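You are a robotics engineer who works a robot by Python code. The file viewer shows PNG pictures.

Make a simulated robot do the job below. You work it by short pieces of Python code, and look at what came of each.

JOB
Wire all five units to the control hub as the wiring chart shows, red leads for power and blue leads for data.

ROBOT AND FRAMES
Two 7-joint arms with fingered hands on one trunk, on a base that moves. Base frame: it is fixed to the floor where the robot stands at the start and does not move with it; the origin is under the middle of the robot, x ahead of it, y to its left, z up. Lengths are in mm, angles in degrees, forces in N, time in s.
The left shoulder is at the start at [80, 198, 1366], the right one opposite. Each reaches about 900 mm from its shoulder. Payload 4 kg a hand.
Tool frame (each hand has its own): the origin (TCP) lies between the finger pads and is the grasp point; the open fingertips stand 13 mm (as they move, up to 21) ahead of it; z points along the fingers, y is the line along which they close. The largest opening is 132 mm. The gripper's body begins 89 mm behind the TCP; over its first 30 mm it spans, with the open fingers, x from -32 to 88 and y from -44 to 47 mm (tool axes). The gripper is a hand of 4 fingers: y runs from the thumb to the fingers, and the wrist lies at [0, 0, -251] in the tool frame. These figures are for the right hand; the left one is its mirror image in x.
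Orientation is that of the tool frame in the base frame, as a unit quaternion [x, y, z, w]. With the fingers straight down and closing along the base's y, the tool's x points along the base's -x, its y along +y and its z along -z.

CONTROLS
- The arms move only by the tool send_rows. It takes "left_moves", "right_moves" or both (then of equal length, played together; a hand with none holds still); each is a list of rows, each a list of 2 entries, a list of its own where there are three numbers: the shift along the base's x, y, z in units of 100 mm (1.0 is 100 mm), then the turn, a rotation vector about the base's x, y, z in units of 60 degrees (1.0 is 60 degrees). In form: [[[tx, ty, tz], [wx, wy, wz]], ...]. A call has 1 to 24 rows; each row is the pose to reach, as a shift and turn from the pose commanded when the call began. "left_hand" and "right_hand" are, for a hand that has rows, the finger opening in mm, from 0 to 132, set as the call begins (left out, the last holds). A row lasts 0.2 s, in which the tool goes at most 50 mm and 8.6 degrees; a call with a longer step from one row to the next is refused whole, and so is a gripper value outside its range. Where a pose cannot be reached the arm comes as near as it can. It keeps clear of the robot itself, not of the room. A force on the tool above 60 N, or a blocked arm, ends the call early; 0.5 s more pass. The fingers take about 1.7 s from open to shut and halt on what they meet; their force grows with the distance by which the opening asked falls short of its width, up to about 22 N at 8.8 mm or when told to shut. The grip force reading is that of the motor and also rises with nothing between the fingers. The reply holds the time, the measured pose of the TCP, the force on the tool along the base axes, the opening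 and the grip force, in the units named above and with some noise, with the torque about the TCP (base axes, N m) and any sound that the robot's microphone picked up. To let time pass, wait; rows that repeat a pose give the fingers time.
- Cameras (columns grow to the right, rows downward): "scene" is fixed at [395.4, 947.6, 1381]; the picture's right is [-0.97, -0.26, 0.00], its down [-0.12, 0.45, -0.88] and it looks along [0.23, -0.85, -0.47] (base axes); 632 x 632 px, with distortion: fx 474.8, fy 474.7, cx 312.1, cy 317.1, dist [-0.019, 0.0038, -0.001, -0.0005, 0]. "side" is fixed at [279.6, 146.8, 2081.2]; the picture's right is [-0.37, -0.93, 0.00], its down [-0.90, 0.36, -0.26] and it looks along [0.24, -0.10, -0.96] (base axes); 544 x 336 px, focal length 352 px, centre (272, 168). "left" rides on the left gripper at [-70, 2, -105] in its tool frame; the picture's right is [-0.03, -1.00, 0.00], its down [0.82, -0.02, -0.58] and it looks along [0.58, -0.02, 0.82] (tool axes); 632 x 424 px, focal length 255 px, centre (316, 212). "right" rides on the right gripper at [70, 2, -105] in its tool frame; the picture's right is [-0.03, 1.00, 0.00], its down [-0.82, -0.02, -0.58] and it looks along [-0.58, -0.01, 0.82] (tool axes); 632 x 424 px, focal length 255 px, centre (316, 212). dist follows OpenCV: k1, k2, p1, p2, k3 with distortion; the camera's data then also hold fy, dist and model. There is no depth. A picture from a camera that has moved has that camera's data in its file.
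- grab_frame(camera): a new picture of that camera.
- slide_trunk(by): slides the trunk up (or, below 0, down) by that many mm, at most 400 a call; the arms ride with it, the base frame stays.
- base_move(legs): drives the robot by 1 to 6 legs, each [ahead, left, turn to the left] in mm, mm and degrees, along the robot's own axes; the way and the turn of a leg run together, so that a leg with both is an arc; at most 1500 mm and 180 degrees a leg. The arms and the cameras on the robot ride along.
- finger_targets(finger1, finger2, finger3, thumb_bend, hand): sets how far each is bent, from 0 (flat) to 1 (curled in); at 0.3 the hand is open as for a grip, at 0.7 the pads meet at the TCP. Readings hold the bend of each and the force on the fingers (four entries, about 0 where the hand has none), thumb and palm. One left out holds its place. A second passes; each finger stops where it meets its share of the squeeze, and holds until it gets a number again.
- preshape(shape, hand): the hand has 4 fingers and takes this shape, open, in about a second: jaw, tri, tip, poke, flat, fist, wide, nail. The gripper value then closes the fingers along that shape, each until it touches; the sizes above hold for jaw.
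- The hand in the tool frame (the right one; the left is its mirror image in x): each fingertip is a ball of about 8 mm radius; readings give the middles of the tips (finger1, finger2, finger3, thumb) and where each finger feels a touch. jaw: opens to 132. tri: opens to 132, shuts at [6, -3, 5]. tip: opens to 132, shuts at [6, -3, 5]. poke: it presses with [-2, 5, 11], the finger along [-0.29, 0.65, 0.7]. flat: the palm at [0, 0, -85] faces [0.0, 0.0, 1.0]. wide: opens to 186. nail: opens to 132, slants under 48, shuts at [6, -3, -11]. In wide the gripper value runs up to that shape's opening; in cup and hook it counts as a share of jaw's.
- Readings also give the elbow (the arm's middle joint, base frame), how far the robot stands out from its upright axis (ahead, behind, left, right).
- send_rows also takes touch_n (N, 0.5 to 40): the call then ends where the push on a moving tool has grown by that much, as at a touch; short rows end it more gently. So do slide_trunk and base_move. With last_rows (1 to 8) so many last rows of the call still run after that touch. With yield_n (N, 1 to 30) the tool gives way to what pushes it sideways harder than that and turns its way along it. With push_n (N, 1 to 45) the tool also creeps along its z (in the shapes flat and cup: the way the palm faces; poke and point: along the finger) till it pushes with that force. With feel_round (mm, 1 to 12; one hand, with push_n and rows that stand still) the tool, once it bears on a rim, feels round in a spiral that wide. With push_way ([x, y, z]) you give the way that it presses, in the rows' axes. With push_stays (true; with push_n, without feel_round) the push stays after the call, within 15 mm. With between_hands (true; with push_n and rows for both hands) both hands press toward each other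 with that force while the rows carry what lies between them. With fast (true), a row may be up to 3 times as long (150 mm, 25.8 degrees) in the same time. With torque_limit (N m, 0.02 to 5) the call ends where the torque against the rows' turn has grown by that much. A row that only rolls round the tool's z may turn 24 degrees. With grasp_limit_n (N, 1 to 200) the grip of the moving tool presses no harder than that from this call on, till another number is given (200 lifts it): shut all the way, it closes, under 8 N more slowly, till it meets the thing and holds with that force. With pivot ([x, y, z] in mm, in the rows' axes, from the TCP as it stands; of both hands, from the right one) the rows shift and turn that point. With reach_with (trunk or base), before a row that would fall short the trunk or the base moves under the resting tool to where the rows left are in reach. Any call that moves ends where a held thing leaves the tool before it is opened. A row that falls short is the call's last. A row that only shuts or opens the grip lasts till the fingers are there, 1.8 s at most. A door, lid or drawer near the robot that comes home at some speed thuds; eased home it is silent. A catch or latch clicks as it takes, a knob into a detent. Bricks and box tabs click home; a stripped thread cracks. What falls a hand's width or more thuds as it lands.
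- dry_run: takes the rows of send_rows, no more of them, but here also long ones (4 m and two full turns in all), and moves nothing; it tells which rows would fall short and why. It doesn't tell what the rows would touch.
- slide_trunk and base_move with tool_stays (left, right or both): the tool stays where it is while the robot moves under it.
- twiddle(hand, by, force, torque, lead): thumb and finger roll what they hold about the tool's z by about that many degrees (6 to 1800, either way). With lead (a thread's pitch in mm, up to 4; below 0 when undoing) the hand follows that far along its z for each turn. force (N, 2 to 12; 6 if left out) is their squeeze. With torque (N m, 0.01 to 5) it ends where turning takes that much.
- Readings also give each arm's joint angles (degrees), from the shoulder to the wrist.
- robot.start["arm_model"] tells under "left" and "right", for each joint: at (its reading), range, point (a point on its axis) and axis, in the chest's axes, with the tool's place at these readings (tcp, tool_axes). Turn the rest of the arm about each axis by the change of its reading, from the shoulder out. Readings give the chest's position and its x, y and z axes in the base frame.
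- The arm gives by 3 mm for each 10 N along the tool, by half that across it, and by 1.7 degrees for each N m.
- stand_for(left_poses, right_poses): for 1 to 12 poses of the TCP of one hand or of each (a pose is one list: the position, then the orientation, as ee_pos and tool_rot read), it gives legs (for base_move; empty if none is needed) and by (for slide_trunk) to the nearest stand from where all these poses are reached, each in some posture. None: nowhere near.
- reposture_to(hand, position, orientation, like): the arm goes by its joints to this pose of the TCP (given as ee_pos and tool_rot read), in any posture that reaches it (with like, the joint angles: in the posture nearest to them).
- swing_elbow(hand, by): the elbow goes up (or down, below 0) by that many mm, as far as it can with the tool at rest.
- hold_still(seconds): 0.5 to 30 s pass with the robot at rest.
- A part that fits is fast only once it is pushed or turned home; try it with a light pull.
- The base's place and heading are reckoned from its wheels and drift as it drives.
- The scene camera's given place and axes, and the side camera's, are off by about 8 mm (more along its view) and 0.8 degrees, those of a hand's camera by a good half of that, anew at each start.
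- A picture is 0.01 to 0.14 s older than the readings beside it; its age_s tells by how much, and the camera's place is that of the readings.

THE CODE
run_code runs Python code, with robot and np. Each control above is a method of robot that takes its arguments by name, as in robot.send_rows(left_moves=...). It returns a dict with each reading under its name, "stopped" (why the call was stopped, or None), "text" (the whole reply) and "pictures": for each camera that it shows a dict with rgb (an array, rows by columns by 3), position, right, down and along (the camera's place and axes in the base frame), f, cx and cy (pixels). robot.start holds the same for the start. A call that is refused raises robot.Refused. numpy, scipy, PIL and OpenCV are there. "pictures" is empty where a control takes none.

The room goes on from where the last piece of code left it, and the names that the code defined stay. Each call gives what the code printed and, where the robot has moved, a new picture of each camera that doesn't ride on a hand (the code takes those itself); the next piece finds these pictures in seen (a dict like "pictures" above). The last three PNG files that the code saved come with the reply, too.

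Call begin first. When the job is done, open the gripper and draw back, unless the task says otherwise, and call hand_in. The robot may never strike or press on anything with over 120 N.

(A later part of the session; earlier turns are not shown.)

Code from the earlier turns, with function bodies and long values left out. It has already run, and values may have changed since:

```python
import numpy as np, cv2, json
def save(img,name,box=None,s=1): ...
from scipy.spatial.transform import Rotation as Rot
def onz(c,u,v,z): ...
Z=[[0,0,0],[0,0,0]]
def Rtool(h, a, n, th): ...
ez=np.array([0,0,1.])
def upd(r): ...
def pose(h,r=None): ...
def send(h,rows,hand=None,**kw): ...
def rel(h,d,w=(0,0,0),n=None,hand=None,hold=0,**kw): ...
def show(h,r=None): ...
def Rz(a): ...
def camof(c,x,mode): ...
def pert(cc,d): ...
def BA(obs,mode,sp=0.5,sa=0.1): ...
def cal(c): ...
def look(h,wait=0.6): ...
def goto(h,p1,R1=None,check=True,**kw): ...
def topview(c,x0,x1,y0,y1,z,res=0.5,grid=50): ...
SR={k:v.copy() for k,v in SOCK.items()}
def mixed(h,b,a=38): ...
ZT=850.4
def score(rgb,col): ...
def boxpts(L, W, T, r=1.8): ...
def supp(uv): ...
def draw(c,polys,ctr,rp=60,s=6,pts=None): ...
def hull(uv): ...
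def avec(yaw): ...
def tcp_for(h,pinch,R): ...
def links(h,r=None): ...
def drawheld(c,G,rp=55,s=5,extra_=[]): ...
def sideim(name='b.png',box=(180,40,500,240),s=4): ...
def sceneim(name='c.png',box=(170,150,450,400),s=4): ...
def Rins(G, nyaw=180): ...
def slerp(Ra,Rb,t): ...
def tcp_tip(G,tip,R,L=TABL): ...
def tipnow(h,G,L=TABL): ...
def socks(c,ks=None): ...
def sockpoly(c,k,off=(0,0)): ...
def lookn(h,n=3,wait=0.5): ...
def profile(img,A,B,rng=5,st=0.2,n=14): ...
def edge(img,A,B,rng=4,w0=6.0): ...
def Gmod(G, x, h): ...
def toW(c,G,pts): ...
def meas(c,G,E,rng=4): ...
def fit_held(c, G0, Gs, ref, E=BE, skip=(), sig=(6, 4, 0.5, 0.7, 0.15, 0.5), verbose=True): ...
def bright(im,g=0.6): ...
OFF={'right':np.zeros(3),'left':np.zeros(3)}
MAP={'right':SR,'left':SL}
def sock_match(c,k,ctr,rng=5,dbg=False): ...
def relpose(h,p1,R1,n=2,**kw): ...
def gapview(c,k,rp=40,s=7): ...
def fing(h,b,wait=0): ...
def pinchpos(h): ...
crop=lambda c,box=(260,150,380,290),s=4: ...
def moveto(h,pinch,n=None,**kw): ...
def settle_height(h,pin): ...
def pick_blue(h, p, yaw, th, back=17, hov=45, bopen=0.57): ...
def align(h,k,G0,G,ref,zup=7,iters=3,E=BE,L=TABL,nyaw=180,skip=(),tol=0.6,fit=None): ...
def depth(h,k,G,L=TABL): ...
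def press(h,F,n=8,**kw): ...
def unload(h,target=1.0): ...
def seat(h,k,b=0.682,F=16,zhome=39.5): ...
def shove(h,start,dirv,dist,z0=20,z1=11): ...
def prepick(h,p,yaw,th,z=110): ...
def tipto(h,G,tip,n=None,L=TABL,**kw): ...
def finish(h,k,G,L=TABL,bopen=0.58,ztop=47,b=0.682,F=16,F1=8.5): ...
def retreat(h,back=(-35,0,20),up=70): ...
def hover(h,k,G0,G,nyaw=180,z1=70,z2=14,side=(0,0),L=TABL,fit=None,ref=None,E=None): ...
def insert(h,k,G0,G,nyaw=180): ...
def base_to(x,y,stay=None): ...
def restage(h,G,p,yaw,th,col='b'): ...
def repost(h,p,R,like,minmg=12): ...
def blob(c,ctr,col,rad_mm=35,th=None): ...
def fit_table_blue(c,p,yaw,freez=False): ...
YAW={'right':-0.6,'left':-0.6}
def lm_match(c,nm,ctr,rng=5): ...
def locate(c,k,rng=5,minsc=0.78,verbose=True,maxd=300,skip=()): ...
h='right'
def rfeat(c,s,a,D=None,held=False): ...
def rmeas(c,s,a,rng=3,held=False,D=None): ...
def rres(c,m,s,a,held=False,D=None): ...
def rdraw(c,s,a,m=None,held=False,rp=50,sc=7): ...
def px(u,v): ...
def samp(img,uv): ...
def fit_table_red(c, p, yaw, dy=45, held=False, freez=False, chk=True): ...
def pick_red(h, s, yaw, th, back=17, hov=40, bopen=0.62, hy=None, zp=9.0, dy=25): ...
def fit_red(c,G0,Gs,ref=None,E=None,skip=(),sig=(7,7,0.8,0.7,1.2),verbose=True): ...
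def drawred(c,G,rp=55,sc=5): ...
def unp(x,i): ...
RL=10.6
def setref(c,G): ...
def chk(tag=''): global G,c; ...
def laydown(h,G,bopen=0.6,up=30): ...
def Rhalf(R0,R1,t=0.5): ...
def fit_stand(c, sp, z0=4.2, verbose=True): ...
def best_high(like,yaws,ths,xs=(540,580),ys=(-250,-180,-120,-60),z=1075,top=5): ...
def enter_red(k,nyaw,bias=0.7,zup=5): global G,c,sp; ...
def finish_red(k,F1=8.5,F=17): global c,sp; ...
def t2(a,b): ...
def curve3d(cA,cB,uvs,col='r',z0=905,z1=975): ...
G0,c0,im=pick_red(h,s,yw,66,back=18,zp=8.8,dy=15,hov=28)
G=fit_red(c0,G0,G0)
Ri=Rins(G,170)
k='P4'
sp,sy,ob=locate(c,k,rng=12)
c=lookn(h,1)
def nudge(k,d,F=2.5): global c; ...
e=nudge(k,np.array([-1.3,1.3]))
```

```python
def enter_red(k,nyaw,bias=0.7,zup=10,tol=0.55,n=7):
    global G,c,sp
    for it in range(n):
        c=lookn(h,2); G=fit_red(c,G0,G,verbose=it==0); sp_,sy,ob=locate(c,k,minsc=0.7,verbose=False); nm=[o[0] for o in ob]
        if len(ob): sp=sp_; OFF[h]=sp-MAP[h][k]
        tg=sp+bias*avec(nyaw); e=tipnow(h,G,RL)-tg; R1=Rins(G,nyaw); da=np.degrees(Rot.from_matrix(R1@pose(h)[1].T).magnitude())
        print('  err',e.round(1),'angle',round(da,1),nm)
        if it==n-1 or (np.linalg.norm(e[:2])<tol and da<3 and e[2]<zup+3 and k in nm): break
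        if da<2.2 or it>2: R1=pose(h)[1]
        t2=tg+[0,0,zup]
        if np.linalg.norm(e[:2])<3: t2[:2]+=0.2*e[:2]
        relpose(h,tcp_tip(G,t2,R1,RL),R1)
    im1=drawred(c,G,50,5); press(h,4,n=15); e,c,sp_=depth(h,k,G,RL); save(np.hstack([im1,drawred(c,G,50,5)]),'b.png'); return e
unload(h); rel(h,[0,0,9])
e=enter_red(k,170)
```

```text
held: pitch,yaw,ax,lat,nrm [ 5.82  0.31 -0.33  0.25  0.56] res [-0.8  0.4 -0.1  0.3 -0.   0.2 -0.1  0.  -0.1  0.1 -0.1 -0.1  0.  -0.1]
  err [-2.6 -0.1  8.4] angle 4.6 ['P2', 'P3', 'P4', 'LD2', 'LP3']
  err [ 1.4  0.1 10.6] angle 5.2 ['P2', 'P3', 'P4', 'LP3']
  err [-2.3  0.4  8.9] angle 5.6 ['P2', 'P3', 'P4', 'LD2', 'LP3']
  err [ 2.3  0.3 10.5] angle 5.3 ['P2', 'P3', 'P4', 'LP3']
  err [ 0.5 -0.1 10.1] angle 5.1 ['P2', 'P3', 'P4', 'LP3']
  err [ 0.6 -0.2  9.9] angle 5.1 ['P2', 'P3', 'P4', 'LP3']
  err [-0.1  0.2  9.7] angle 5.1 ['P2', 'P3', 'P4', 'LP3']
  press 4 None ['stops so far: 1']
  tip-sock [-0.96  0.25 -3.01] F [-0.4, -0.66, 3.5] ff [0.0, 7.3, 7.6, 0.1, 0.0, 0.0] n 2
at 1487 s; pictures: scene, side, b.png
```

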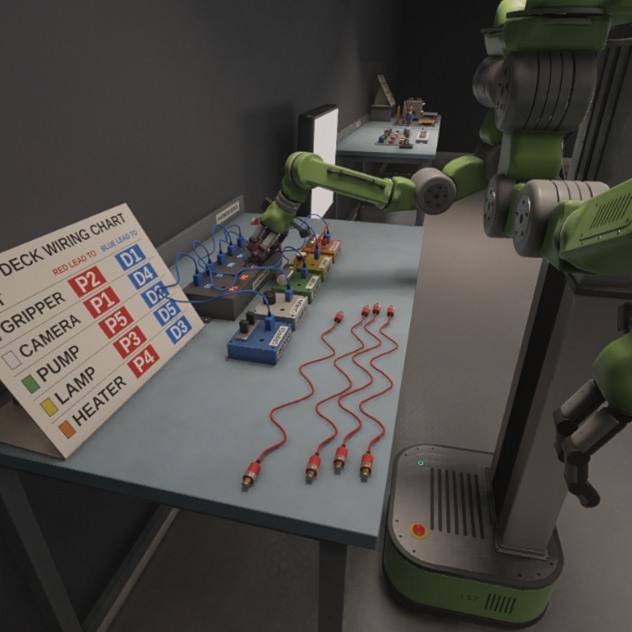

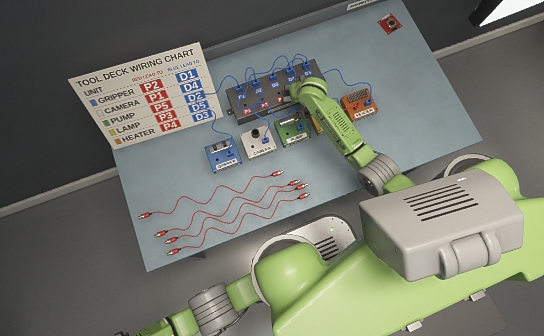

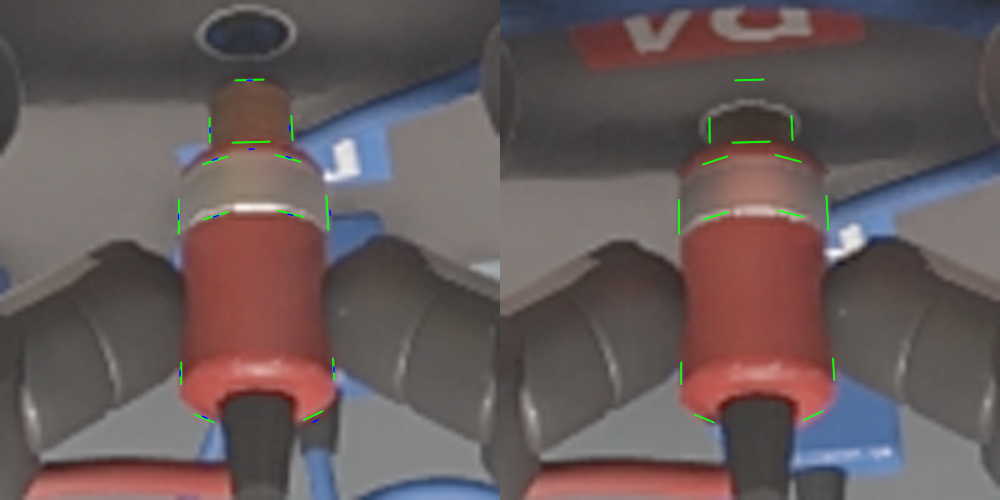

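```python
ok=finish_red(k); c=lookn(h,1); save(bright(c['rgb']),'b.png',s=2); sceneim(box=(200,150,360,310),s=6)
```

```text
press 8.5 None ['stops so far: 1']
  tip-sock [-0.3   0.53 -5.17] F [-0.13, -0.72, 8.25] ff [0.0, 8.5, 9.2, 0.0, 0.0, 0.1] n 2
STOPPED stopped in row 2 (right hand): the held thing left the tool; the commanded pose is now the measured one
  standing [-1.  -3.   5.1] res [-0.1 -1.9  0.2 -1.2  1.7  2.2 -0.1  2.1 -1.6  0.7  1.8]
  over top [ 1.09  3.85 45.81]
  over top [ 0.99  1.85 46.42]
  press 5 stopped in row 1 (right hand): the held thing left the tool; the commanded pose is now the measured one ['stops so far: 1', 'stopped in row 1 (right hand): the held thing left the tool; the commanded pose is now the measured one']
  press 17 stopped in row 2 (right hand): the held thing left the tool; the commanded pose is now the measured one ['stops so far: 1', 'stopped in row 2 (right hand): the held thing left the tool; the commanded pose is now the measured one']
  pinch [ 0.48  0.99 47.45] [0.1, 2.6, 1.6, 0.1, 0.0, 0.0] [0.16, 0.46, 0.77]
  standing [ 4.8 -0.7 -3.5] res [ 0.   1.9  0.2 -2.2  0.6 -0.1 -0.2  0.1  0.3 -0.3 -0. ]
seated False
at 1503 s; pictures: scene, side, a.png, b.png, c.png
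```

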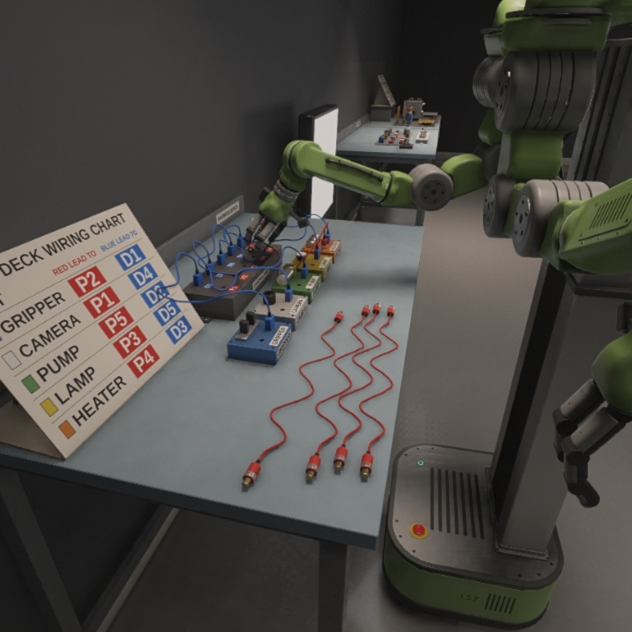

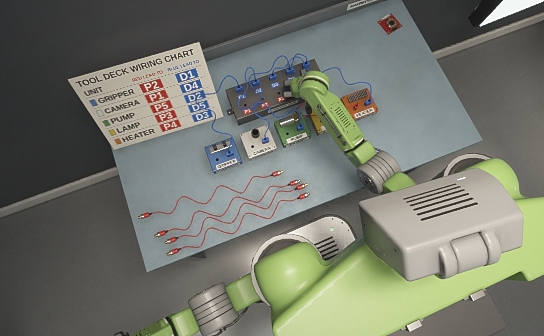

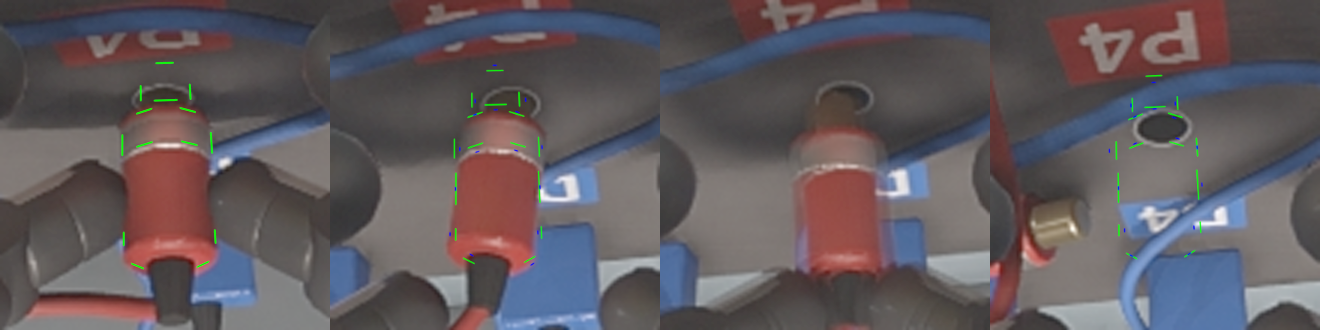

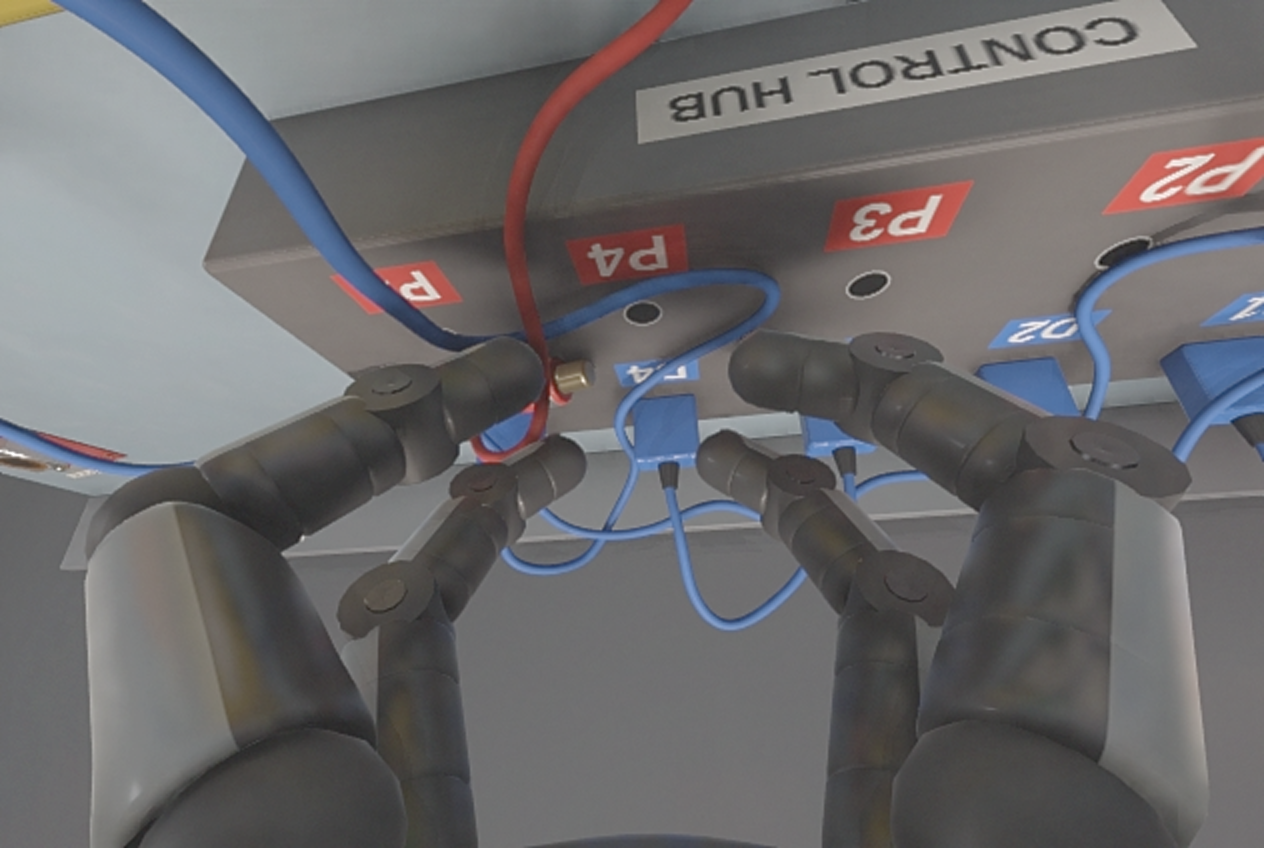

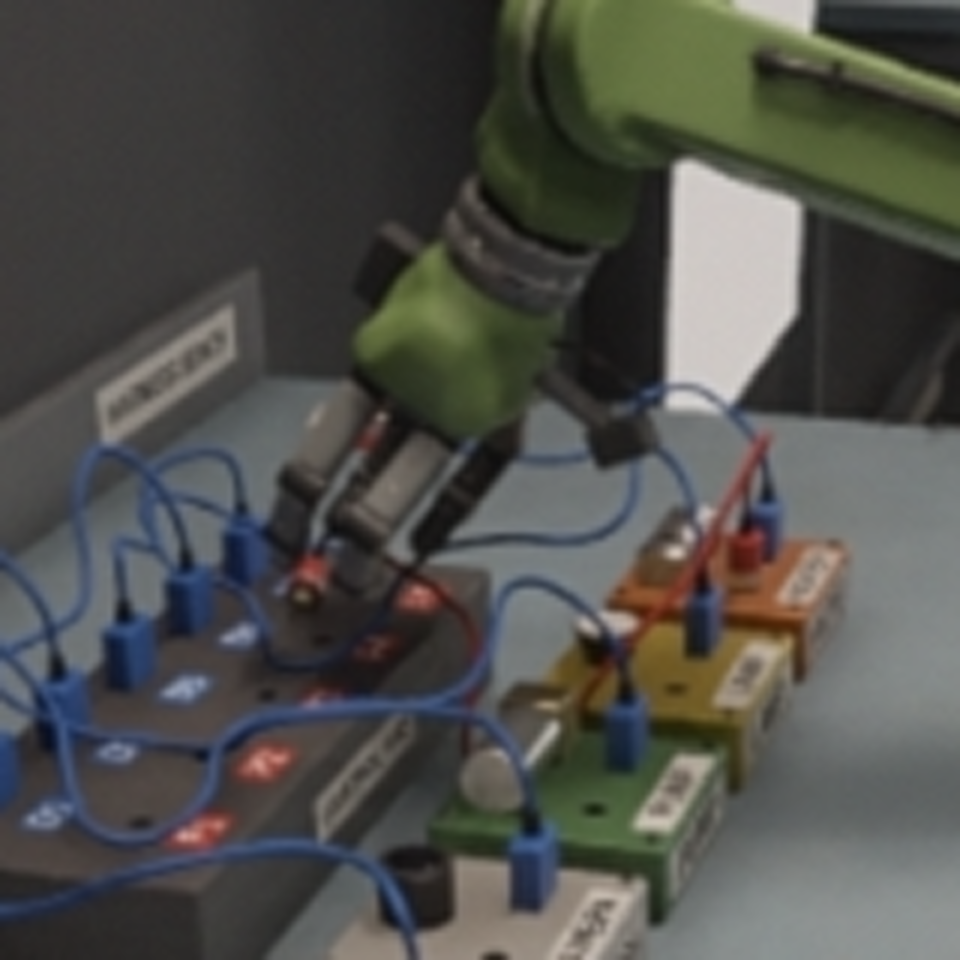

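```python
r=rel(h,[0,12,25],n=5,touch_n=2); c=lookn(h,1); im0=bright(c['rgb'])
r=rel(h,[-10,10,55],n=7,touch_n=2); c=lookn(h,2); save(np.hstack([im0,bright(c['rgb'])]),'a.png',s=1.5); sceneim(box=(200,150,360,310),s=6); show(h)
```

```text
right [802.0, -155.4, 1034.6] F [-0.6, 0.4, 0.6] open 38.8 ff [0.0, 0.1, 0.0, 0.0, 0.1, 0.1] q [-17.9, -4.9, 72.3, 51.6, 22.9, -111.3, -29.3] elb [407.7, -226.3, 1134.2] ['stops so far: 1']
at 1508 s; pictures: scene, side, a.png, c.png
```

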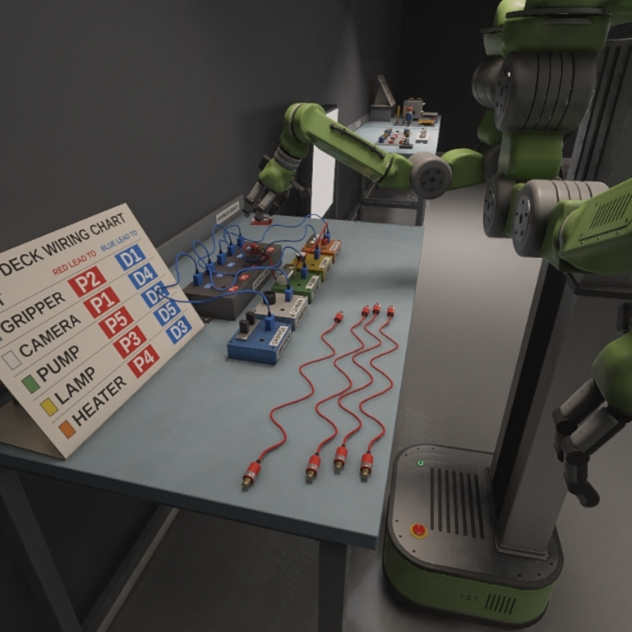

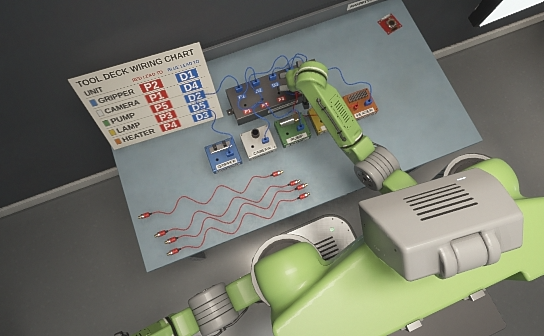

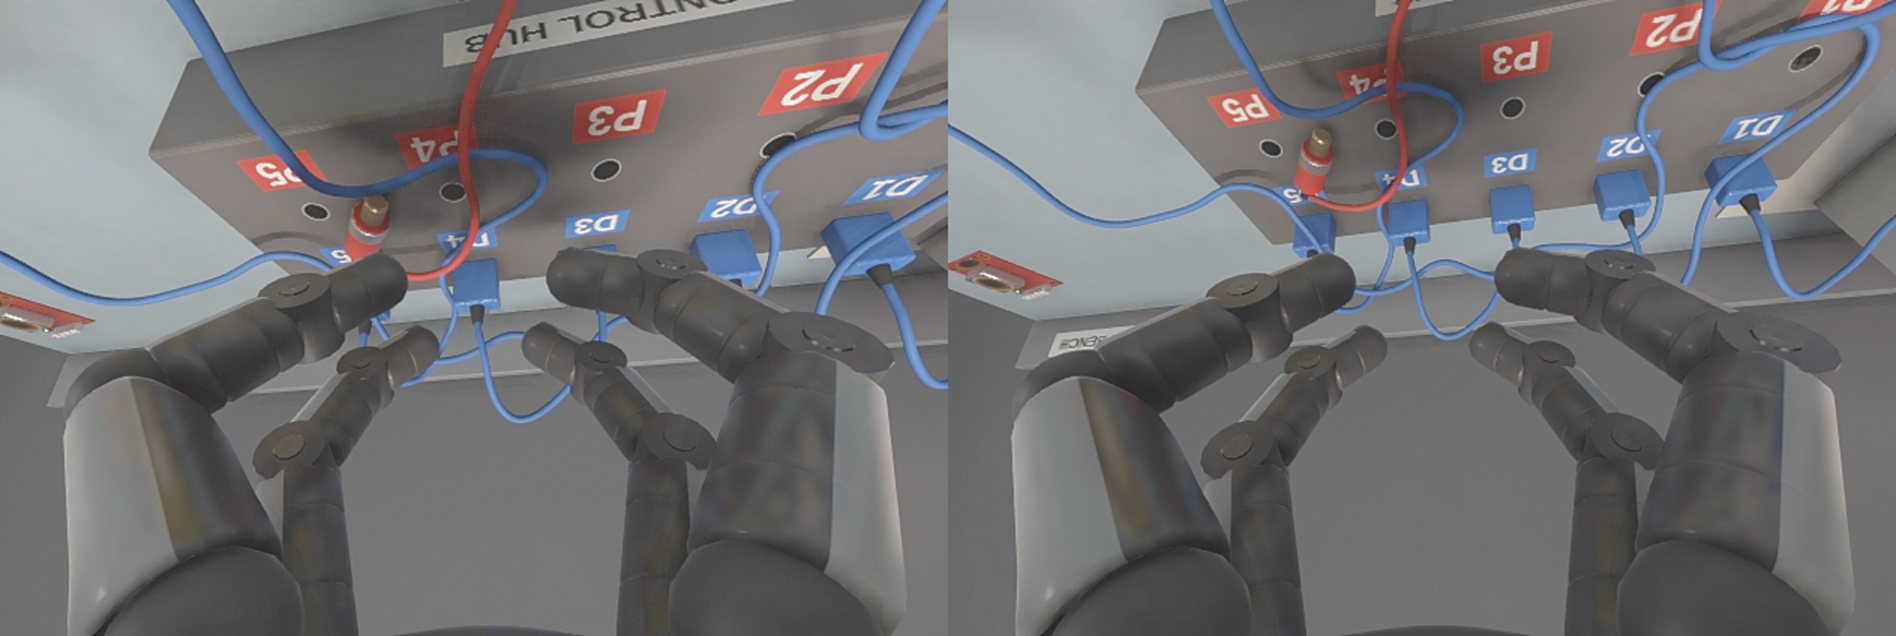

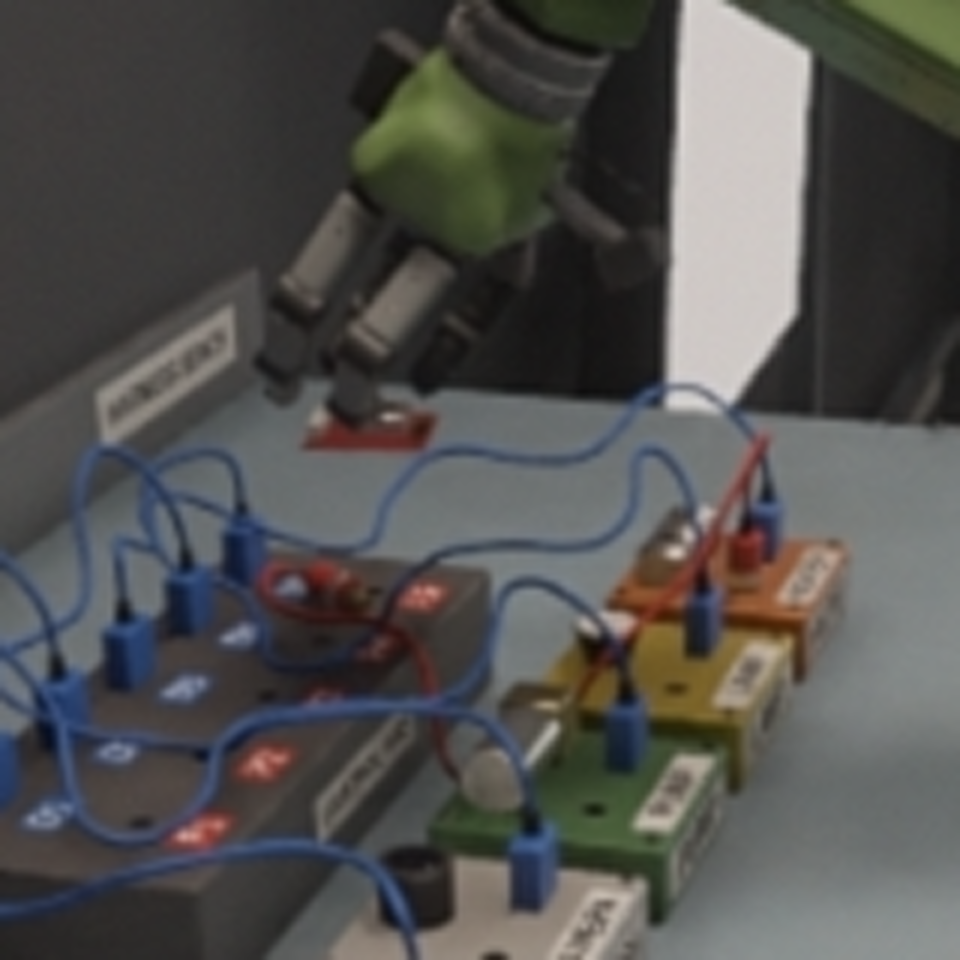

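```python
base_to(215,-110,stay='right')
Rr=Rtool(h,avec(160),ez,-5)
goto(h,[800,-215,1025],Rr,step=15); c1=lookn(h,2); sp,sy,ob=locate(c1,'P4',rng=12); OFF[h]=sp-SR['P4']
goto(h,[822,-255,1020],Rr,step=15); c2=lookn(h,2); locate(c2,'P4'); show(h)
save(bright(c1['rgb']),'a.png',s=2); save(bright(c2['rgb']),'b.png',s=2); print({k_:(SR[k_]+OFF[h]).round(0) for k_ in('P4','P5','D5','D4')})
```

```text
base [215.1, -110.7, -0.0] None ['stops so far: 1']
sock P4 off [ -3.39 -18.65  -0.53  -1.79] P3:0.96 P4:0.93 P5:0.96 LP3:0.97 LD3:0.95 LP5:0.97 res 0.3
sock P4 off [ -5.04 -19.63  -0.25  -1.63] P3:0.97 P4:0.96 P5:0.97 LD3:0.95 LP5:0.96 res 0.2
right [820.3, -255.5, 1020.4] F [0.0, -0.8, 0.4] open 38.9 ff [0.0, 0.1, 0.0, 0.0, 0.0, 0.1] q [-6.4, 12.2, 74.6, 24.0, 48.3, -135.1, -13.7] elb [500.5, -282.3, 1195.9] ['stops so far: 1']
{'P4': array([ 831., -178.,  910.]), 'P5': array([ 831., -244.,  910.]), 'D5': array([ 893., -244.,  910.]), 'D4': array([ 893., -178.,  910.])}
at 1514 s; pictures: scene, side, a.png, b.png
```

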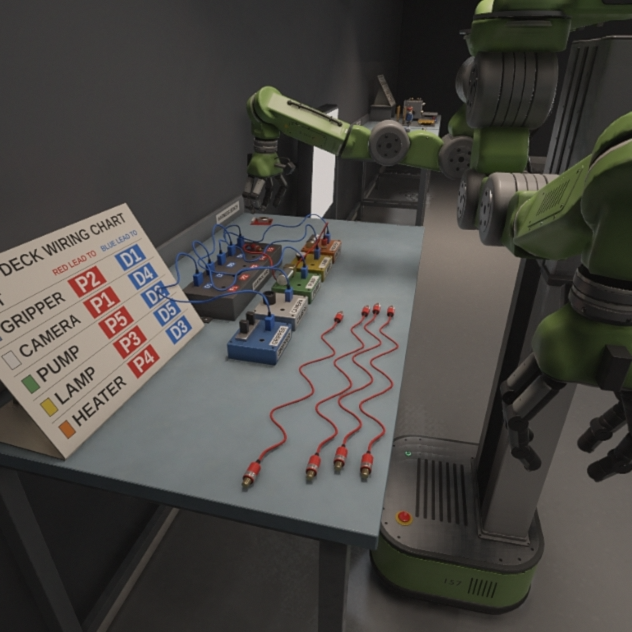

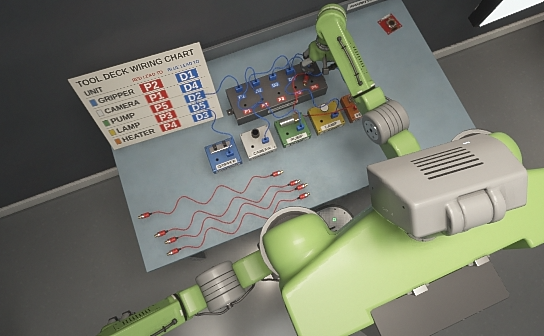

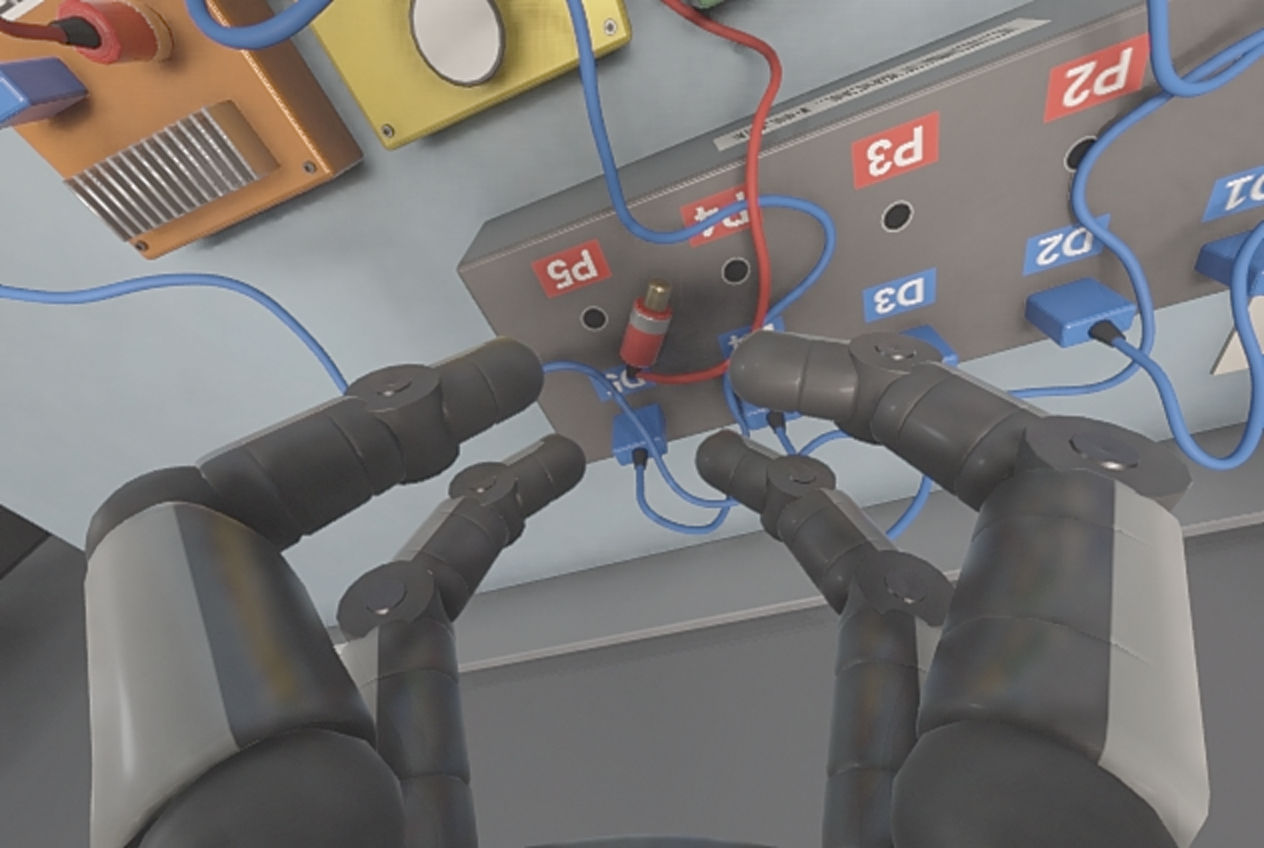

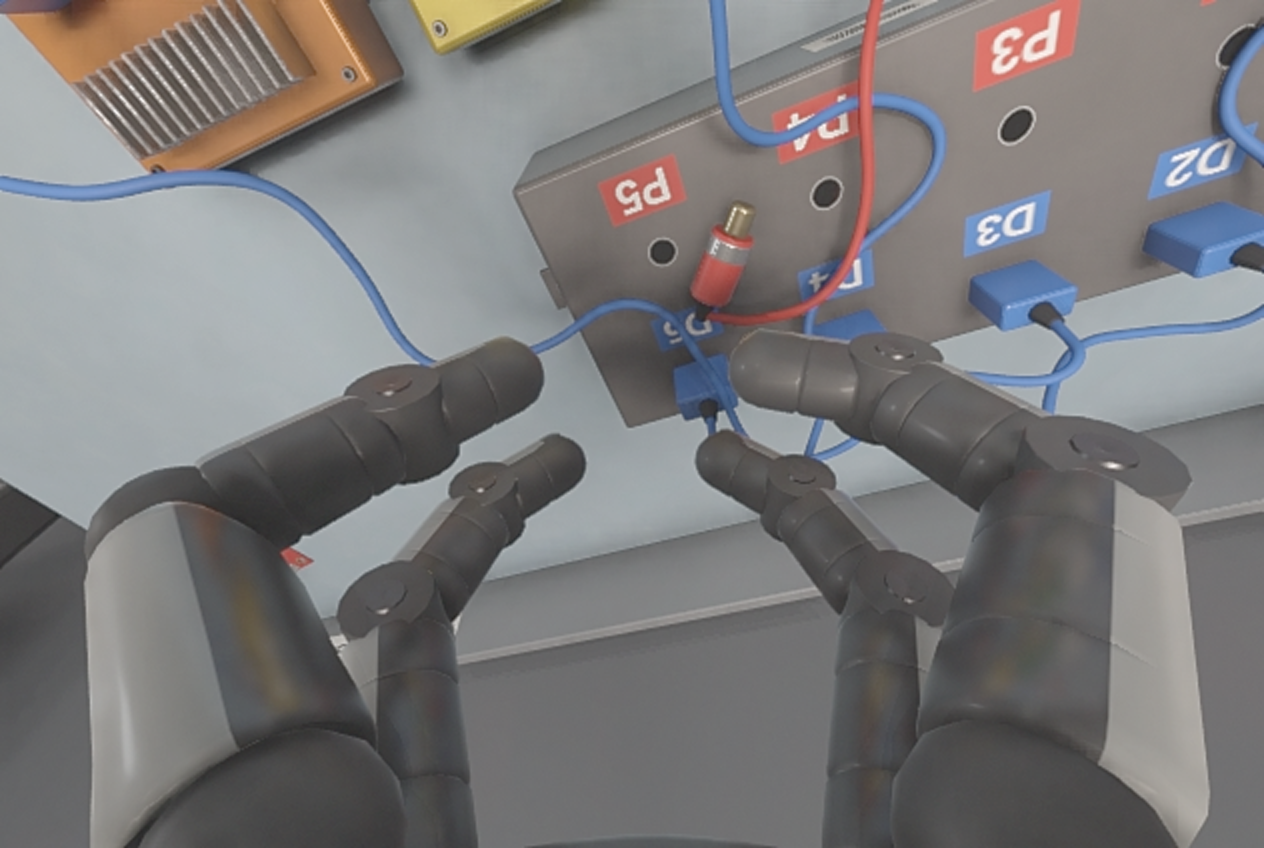

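```python
ZT0=ZT
def onsurf(z,f,*a,**kw):
    global ZT
    ZT=z
    try: return f(*a,**kw)
    finally: ZT=ZT0
for cc,(u,v) in((c1,(643,345)),(c2,(718,278))):
    p=onz(cc,u/2,v/2,918); s,yw,im=onsurf(909.7,fit_table_red,cc,p,148,dy=25,chk=False)
print('tip',t2((658,290),(741,213)),'boot',t2((630,374),(699,316)))
for a,b in zip([(585,100),(615,205),(660,238),(760,202),(830,235)],[(716,0),(730,120),(770,142),(870,101),(941,140)]): print(t2(a,b))
for a,b in zip([(690,379),(765,300),(752,190),(775,65)],[(760,320),(860,230),(866,100),(900,-50)]): print('red',t2(a,b))
print('heater blue',t2((565,367),(625,304)),t2((610,388),(675,322)))
save(im,'a.png')
```

```text
red [ 829.12 -215.24  917.7 ] yaw 141.9 med 0.29 bad 5
red [ 827.65 -216.2   917.7 ] yaw 141.7 med 0.53 bad 6
tip (array([ 823., -211.,  917.]), 0.88) boot (array([ 860., -239.,  915.]), 0.84)
(array([ 752., -207.,  938.]), 4.84)
(array([ 782., -211.,  939.]), 3.39)
(array([ 795., -201.,  942.]), 0.59)
(array([ 802., -164.,  920.]), 0.92)
(array([ 824., -142.,  920.]), 1.69)
red (array([ 875., -214.,  911.]), 1.85)
red (array([ 847., -170.,  915.]), 0.13)
red (array([ 801., -164.,  915.]), 1.18)
red (array([ 768., -145.,  898.]), 0.98)
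heater blue (array([ 843., -266.,  916.]), 1.8) (array([ 852., -247.,  930.]), 2.56)
at 1514 s; pictures: a.png
```

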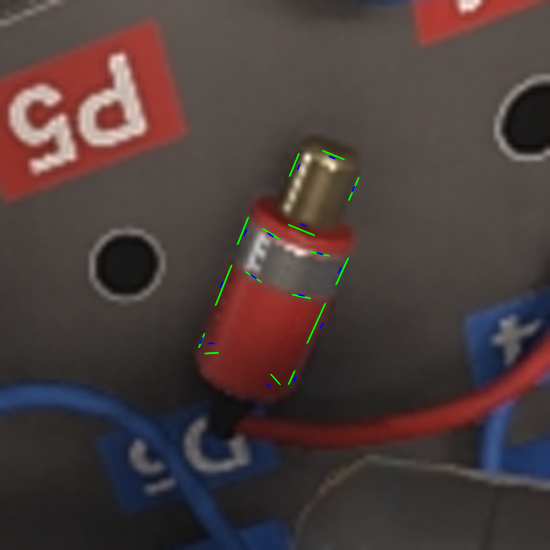

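```python
upd(robot.preshape(shape='nail',hand=h)); send(h,[Z]*8,hand=27)
a=avec(142); Rr=Rtool(h,a,ez,3); B=np.array([828.5,-215.8,0])-14*a
goto(h,B+18*a+[0,0,970],Rr,step=15); goto(h,B+18*a+[0,0,932],Rr,step=10,touch_n=3)
c=lookn(h,2); sp,sy,ob=locate(c,'P4'); s,yw,im=onsurf(909.7,fit_table_red,c,B-4*a,142,dy=12,held=True,chk=False); show(h)
p_,R_=pose(h); print('B in plug frame',Rz(-yw)@(p_+R_@[-18,0,-11]-s))
save(bright(c['rgb']),'a.png',s=2)
```

```text
sock P4 off [ -5.73 -19.35  -1.1   -1.66] P3:0.97 P4:0.92 P5:0.89 LD3:0.93 res 0.1
red [ 830.95 -221.45  917.7 ] yaw 150.8 med 1.28 bad 10
right [823.9, -214.4, 933.2] F [0.5, -0.1, 0.7] open 26.0 ff [0.0, 0.1, 0.1, 0.0, 0.0, 0.1] q [-8.6, 21.5, 59.1, 16.2, 44.6, -122.1, -0.7] elb [530.5, -269.5, 1186.3] ['stops so far: 1']
B in plug frame [-8.73  0.19 25.54]
at 1522 s; pictures: scene, side, a.png
```

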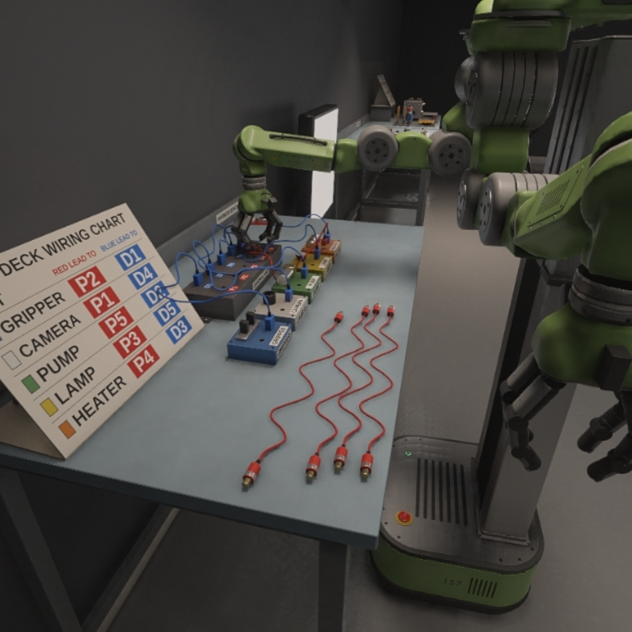

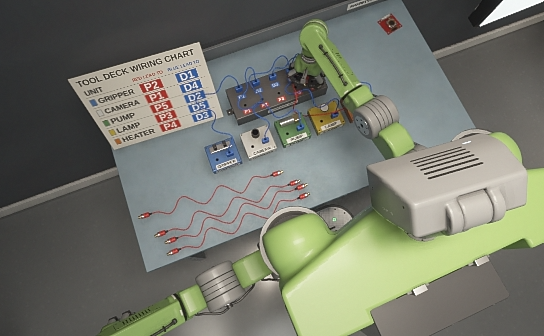

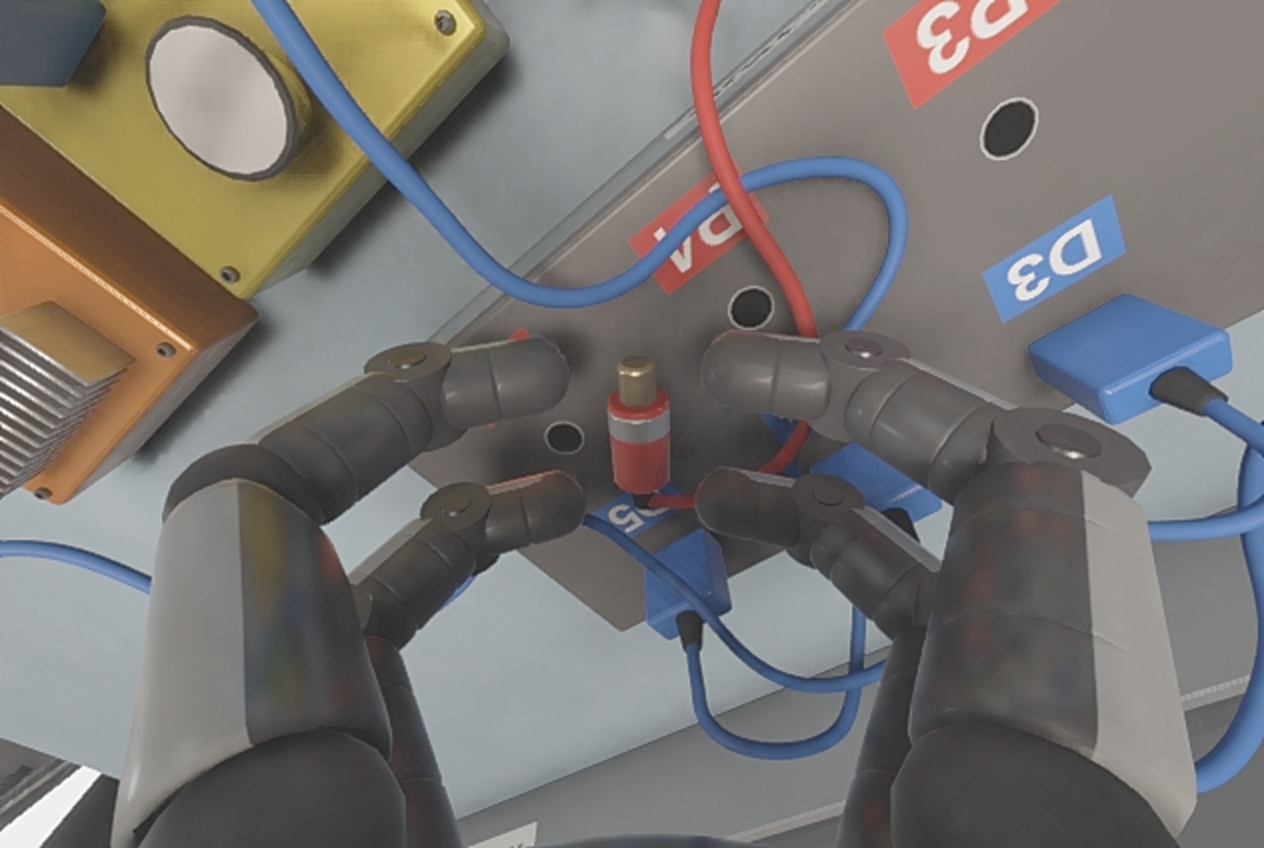

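```python
import inspect
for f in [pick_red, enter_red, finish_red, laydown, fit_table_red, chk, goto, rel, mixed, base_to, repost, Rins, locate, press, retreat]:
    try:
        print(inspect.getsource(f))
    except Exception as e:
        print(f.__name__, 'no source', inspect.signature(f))
show()
```

```text
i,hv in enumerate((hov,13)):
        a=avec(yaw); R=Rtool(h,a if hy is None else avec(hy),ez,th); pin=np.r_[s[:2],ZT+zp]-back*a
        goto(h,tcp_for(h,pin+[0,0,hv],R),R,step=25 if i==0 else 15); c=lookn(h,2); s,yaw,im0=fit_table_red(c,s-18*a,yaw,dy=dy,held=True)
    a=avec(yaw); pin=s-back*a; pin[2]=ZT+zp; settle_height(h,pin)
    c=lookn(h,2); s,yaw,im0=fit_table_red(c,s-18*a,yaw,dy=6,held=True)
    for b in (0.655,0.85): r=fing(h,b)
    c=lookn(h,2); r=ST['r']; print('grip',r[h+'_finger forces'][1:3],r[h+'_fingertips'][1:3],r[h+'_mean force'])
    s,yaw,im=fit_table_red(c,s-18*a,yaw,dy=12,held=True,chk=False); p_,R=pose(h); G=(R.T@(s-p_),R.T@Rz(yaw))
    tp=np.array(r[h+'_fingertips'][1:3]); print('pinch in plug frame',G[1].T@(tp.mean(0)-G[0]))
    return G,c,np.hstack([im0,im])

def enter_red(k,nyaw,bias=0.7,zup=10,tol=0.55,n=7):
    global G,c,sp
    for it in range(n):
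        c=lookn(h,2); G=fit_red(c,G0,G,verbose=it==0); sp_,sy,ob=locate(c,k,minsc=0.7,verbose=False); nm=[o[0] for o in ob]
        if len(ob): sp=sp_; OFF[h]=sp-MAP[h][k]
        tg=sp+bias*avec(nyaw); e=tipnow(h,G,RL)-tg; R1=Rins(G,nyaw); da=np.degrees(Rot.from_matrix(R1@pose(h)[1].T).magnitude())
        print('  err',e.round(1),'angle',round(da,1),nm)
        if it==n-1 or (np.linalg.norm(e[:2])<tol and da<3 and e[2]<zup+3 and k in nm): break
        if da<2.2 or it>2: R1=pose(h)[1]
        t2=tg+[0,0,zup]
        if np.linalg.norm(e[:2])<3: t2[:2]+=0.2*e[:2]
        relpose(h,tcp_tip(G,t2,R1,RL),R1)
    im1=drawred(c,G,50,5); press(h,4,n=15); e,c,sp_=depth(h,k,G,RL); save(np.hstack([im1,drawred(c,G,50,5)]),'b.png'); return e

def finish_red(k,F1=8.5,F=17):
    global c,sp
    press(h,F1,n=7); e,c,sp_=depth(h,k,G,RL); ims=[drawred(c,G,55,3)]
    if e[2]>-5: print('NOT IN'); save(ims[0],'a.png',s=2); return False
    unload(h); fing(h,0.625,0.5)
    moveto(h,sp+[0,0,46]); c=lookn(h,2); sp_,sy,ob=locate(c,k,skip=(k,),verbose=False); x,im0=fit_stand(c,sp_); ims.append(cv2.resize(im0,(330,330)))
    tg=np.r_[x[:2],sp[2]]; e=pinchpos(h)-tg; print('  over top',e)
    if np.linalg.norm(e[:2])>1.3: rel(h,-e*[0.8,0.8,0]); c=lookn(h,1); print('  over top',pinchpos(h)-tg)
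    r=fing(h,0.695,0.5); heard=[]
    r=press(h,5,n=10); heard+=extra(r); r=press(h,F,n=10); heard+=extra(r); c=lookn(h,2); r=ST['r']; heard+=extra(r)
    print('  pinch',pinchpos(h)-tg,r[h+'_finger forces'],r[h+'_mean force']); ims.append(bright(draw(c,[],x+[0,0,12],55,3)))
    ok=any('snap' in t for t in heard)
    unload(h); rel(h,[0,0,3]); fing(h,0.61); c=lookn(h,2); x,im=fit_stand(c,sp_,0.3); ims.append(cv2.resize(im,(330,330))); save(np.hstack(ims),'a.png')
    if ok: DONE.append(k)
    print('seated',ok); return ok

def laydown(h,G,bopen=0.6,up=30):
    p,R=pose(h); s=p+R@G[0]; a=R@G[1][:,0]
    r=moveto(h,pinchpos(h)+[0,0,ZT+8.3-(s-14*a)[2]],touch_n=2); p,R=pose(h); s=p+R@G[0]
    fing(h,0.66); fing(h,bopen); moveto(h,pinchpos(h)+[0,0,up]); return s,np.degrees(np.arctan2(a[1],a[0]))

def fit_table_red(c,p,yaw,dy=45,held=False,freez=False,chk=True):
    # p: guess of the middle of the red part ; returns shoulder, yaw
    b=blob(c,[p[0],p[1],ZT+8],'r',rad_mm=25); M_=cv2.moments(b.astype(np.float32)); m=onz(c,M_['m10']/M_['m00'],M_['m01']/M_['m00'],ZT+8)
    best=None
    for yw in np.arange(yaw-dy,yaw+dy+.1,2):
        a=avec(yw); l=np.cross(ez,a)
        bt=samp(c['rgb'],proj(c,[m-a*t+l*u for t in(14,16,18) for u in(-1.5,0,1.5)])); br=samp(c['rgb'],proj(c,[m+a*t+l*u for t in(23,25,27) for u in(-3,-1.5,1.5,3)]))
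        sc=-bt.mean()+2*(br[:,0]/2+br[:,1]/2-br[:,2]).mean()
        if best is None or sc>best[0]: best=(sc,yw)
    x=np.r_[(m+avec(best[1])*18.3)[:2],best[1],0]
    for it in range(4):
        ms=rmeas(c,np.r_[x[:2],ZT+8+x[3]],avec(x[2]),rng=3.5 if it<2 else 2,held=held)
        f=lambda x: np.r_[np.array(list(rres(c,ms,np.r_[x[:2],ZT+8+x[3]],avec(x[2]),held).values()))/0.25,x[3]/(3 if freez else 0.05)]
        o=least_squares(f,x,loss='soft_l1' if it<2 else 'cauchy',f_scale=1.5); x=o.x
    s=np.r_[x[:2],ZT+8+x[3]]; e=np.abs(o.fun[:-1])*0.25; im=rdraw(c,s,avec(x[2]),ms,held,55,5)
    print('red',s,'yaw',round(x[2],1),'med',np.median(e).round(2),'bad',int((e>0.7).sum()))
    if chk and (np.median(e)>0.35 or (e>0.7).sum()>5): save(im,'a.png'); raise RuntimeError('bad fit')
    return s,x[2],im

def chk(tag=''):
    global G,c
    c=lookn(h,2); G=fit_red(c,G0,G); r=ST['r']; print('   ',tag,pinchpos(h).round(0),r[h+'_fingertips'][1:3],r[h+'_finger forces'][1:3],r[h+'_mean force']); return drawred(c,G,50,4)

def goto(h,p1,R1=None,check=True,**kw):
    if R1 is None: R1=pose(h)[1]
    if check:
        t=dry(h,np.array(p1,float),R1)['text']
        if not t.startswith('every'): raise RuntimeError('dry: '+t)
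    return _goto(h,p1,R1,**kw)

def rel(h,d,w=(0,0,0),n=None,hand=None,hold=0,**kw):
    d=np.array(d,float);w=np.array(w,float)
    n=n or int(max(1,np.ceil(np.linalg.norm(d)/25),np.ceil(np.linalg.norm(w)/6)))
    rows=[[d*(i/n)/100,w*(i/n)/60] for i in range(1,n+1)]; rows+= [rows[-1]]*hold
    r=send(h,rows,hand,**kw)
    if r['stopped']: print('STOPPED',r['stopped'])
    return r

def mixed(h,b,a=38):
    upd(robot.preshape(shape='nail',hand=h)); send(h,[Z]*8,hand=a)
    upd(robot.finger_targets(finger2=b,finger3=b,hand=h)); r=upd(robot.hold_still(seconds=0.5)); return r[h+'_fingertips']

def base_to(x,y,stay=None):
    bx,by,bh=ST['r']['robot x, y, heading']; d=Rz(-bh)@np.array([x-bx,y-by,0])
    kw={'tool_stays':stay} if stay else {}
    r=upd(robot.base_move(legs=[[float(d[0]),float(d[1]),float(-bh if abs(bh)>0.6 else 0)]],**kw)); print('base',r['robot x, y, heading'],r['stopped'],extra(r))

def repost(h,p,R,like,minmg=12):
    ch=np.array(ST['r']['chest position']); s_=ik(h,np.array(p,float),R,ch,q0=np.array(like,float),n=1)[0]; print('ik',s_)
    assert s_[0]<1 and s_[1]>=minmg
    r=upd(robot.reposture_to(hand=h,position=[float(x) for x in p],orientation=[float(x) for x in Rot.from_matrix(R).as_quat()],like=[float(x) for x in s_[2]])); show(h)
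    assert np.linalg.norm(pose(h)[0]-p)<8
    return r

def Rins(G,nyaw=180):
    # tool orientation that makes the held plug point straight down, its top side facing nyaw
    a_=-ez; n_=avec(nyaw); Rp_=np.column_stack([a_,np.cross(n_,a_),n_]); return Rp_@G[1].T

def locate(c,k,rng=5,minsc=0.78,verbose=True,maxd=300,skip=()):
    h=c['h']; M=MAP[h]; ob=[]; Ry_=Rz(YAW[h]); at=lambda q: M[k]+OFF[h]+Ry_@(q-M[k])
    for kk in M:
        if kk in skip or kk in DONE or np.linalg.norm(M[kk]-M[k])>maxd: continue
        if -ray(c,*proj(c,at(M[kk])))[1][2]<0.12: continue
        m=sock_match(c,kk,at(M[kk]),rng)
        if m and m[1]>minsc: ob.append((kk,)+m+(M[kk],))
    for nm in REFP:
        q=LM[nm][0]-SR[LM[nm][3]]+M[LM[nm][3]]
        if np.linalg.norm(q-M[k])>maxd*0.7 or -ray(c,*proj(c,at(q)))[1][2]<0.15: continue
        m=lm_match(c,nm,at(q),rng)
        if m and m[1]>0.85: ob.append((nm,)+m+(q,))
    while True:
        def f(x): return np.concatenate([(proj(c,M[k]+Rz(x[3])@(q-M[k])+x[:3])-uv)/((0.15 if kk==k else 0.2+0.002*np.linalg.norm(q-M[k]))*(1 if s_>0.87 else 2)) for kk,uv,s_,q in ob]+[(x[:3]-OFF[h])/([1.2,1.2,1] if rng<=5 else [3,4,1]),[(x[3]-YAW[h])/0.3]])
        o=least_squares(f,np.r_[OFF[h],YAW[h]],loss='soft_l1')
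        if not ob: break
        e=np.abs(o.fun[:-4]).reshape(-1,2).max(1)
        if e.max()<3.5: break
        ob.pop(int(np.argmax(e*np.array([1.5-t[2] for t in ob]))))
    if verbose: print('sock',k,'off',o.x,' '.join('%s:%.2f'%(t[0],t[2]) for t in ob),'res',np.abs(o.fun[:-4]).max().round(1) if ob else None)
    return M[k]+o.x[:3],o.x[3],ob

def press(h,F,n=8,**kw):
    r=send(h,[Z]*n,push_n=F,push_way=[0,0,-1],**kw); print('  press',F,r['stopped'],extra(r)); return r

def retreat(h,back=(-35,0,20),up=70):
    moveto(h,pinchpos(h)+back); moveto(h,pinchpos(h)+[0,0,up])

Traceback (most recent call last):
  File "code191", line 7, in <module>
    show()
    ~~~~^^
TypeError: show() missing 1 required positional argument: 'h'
at 1522 s; pictures: none, as the robot has not moved
```

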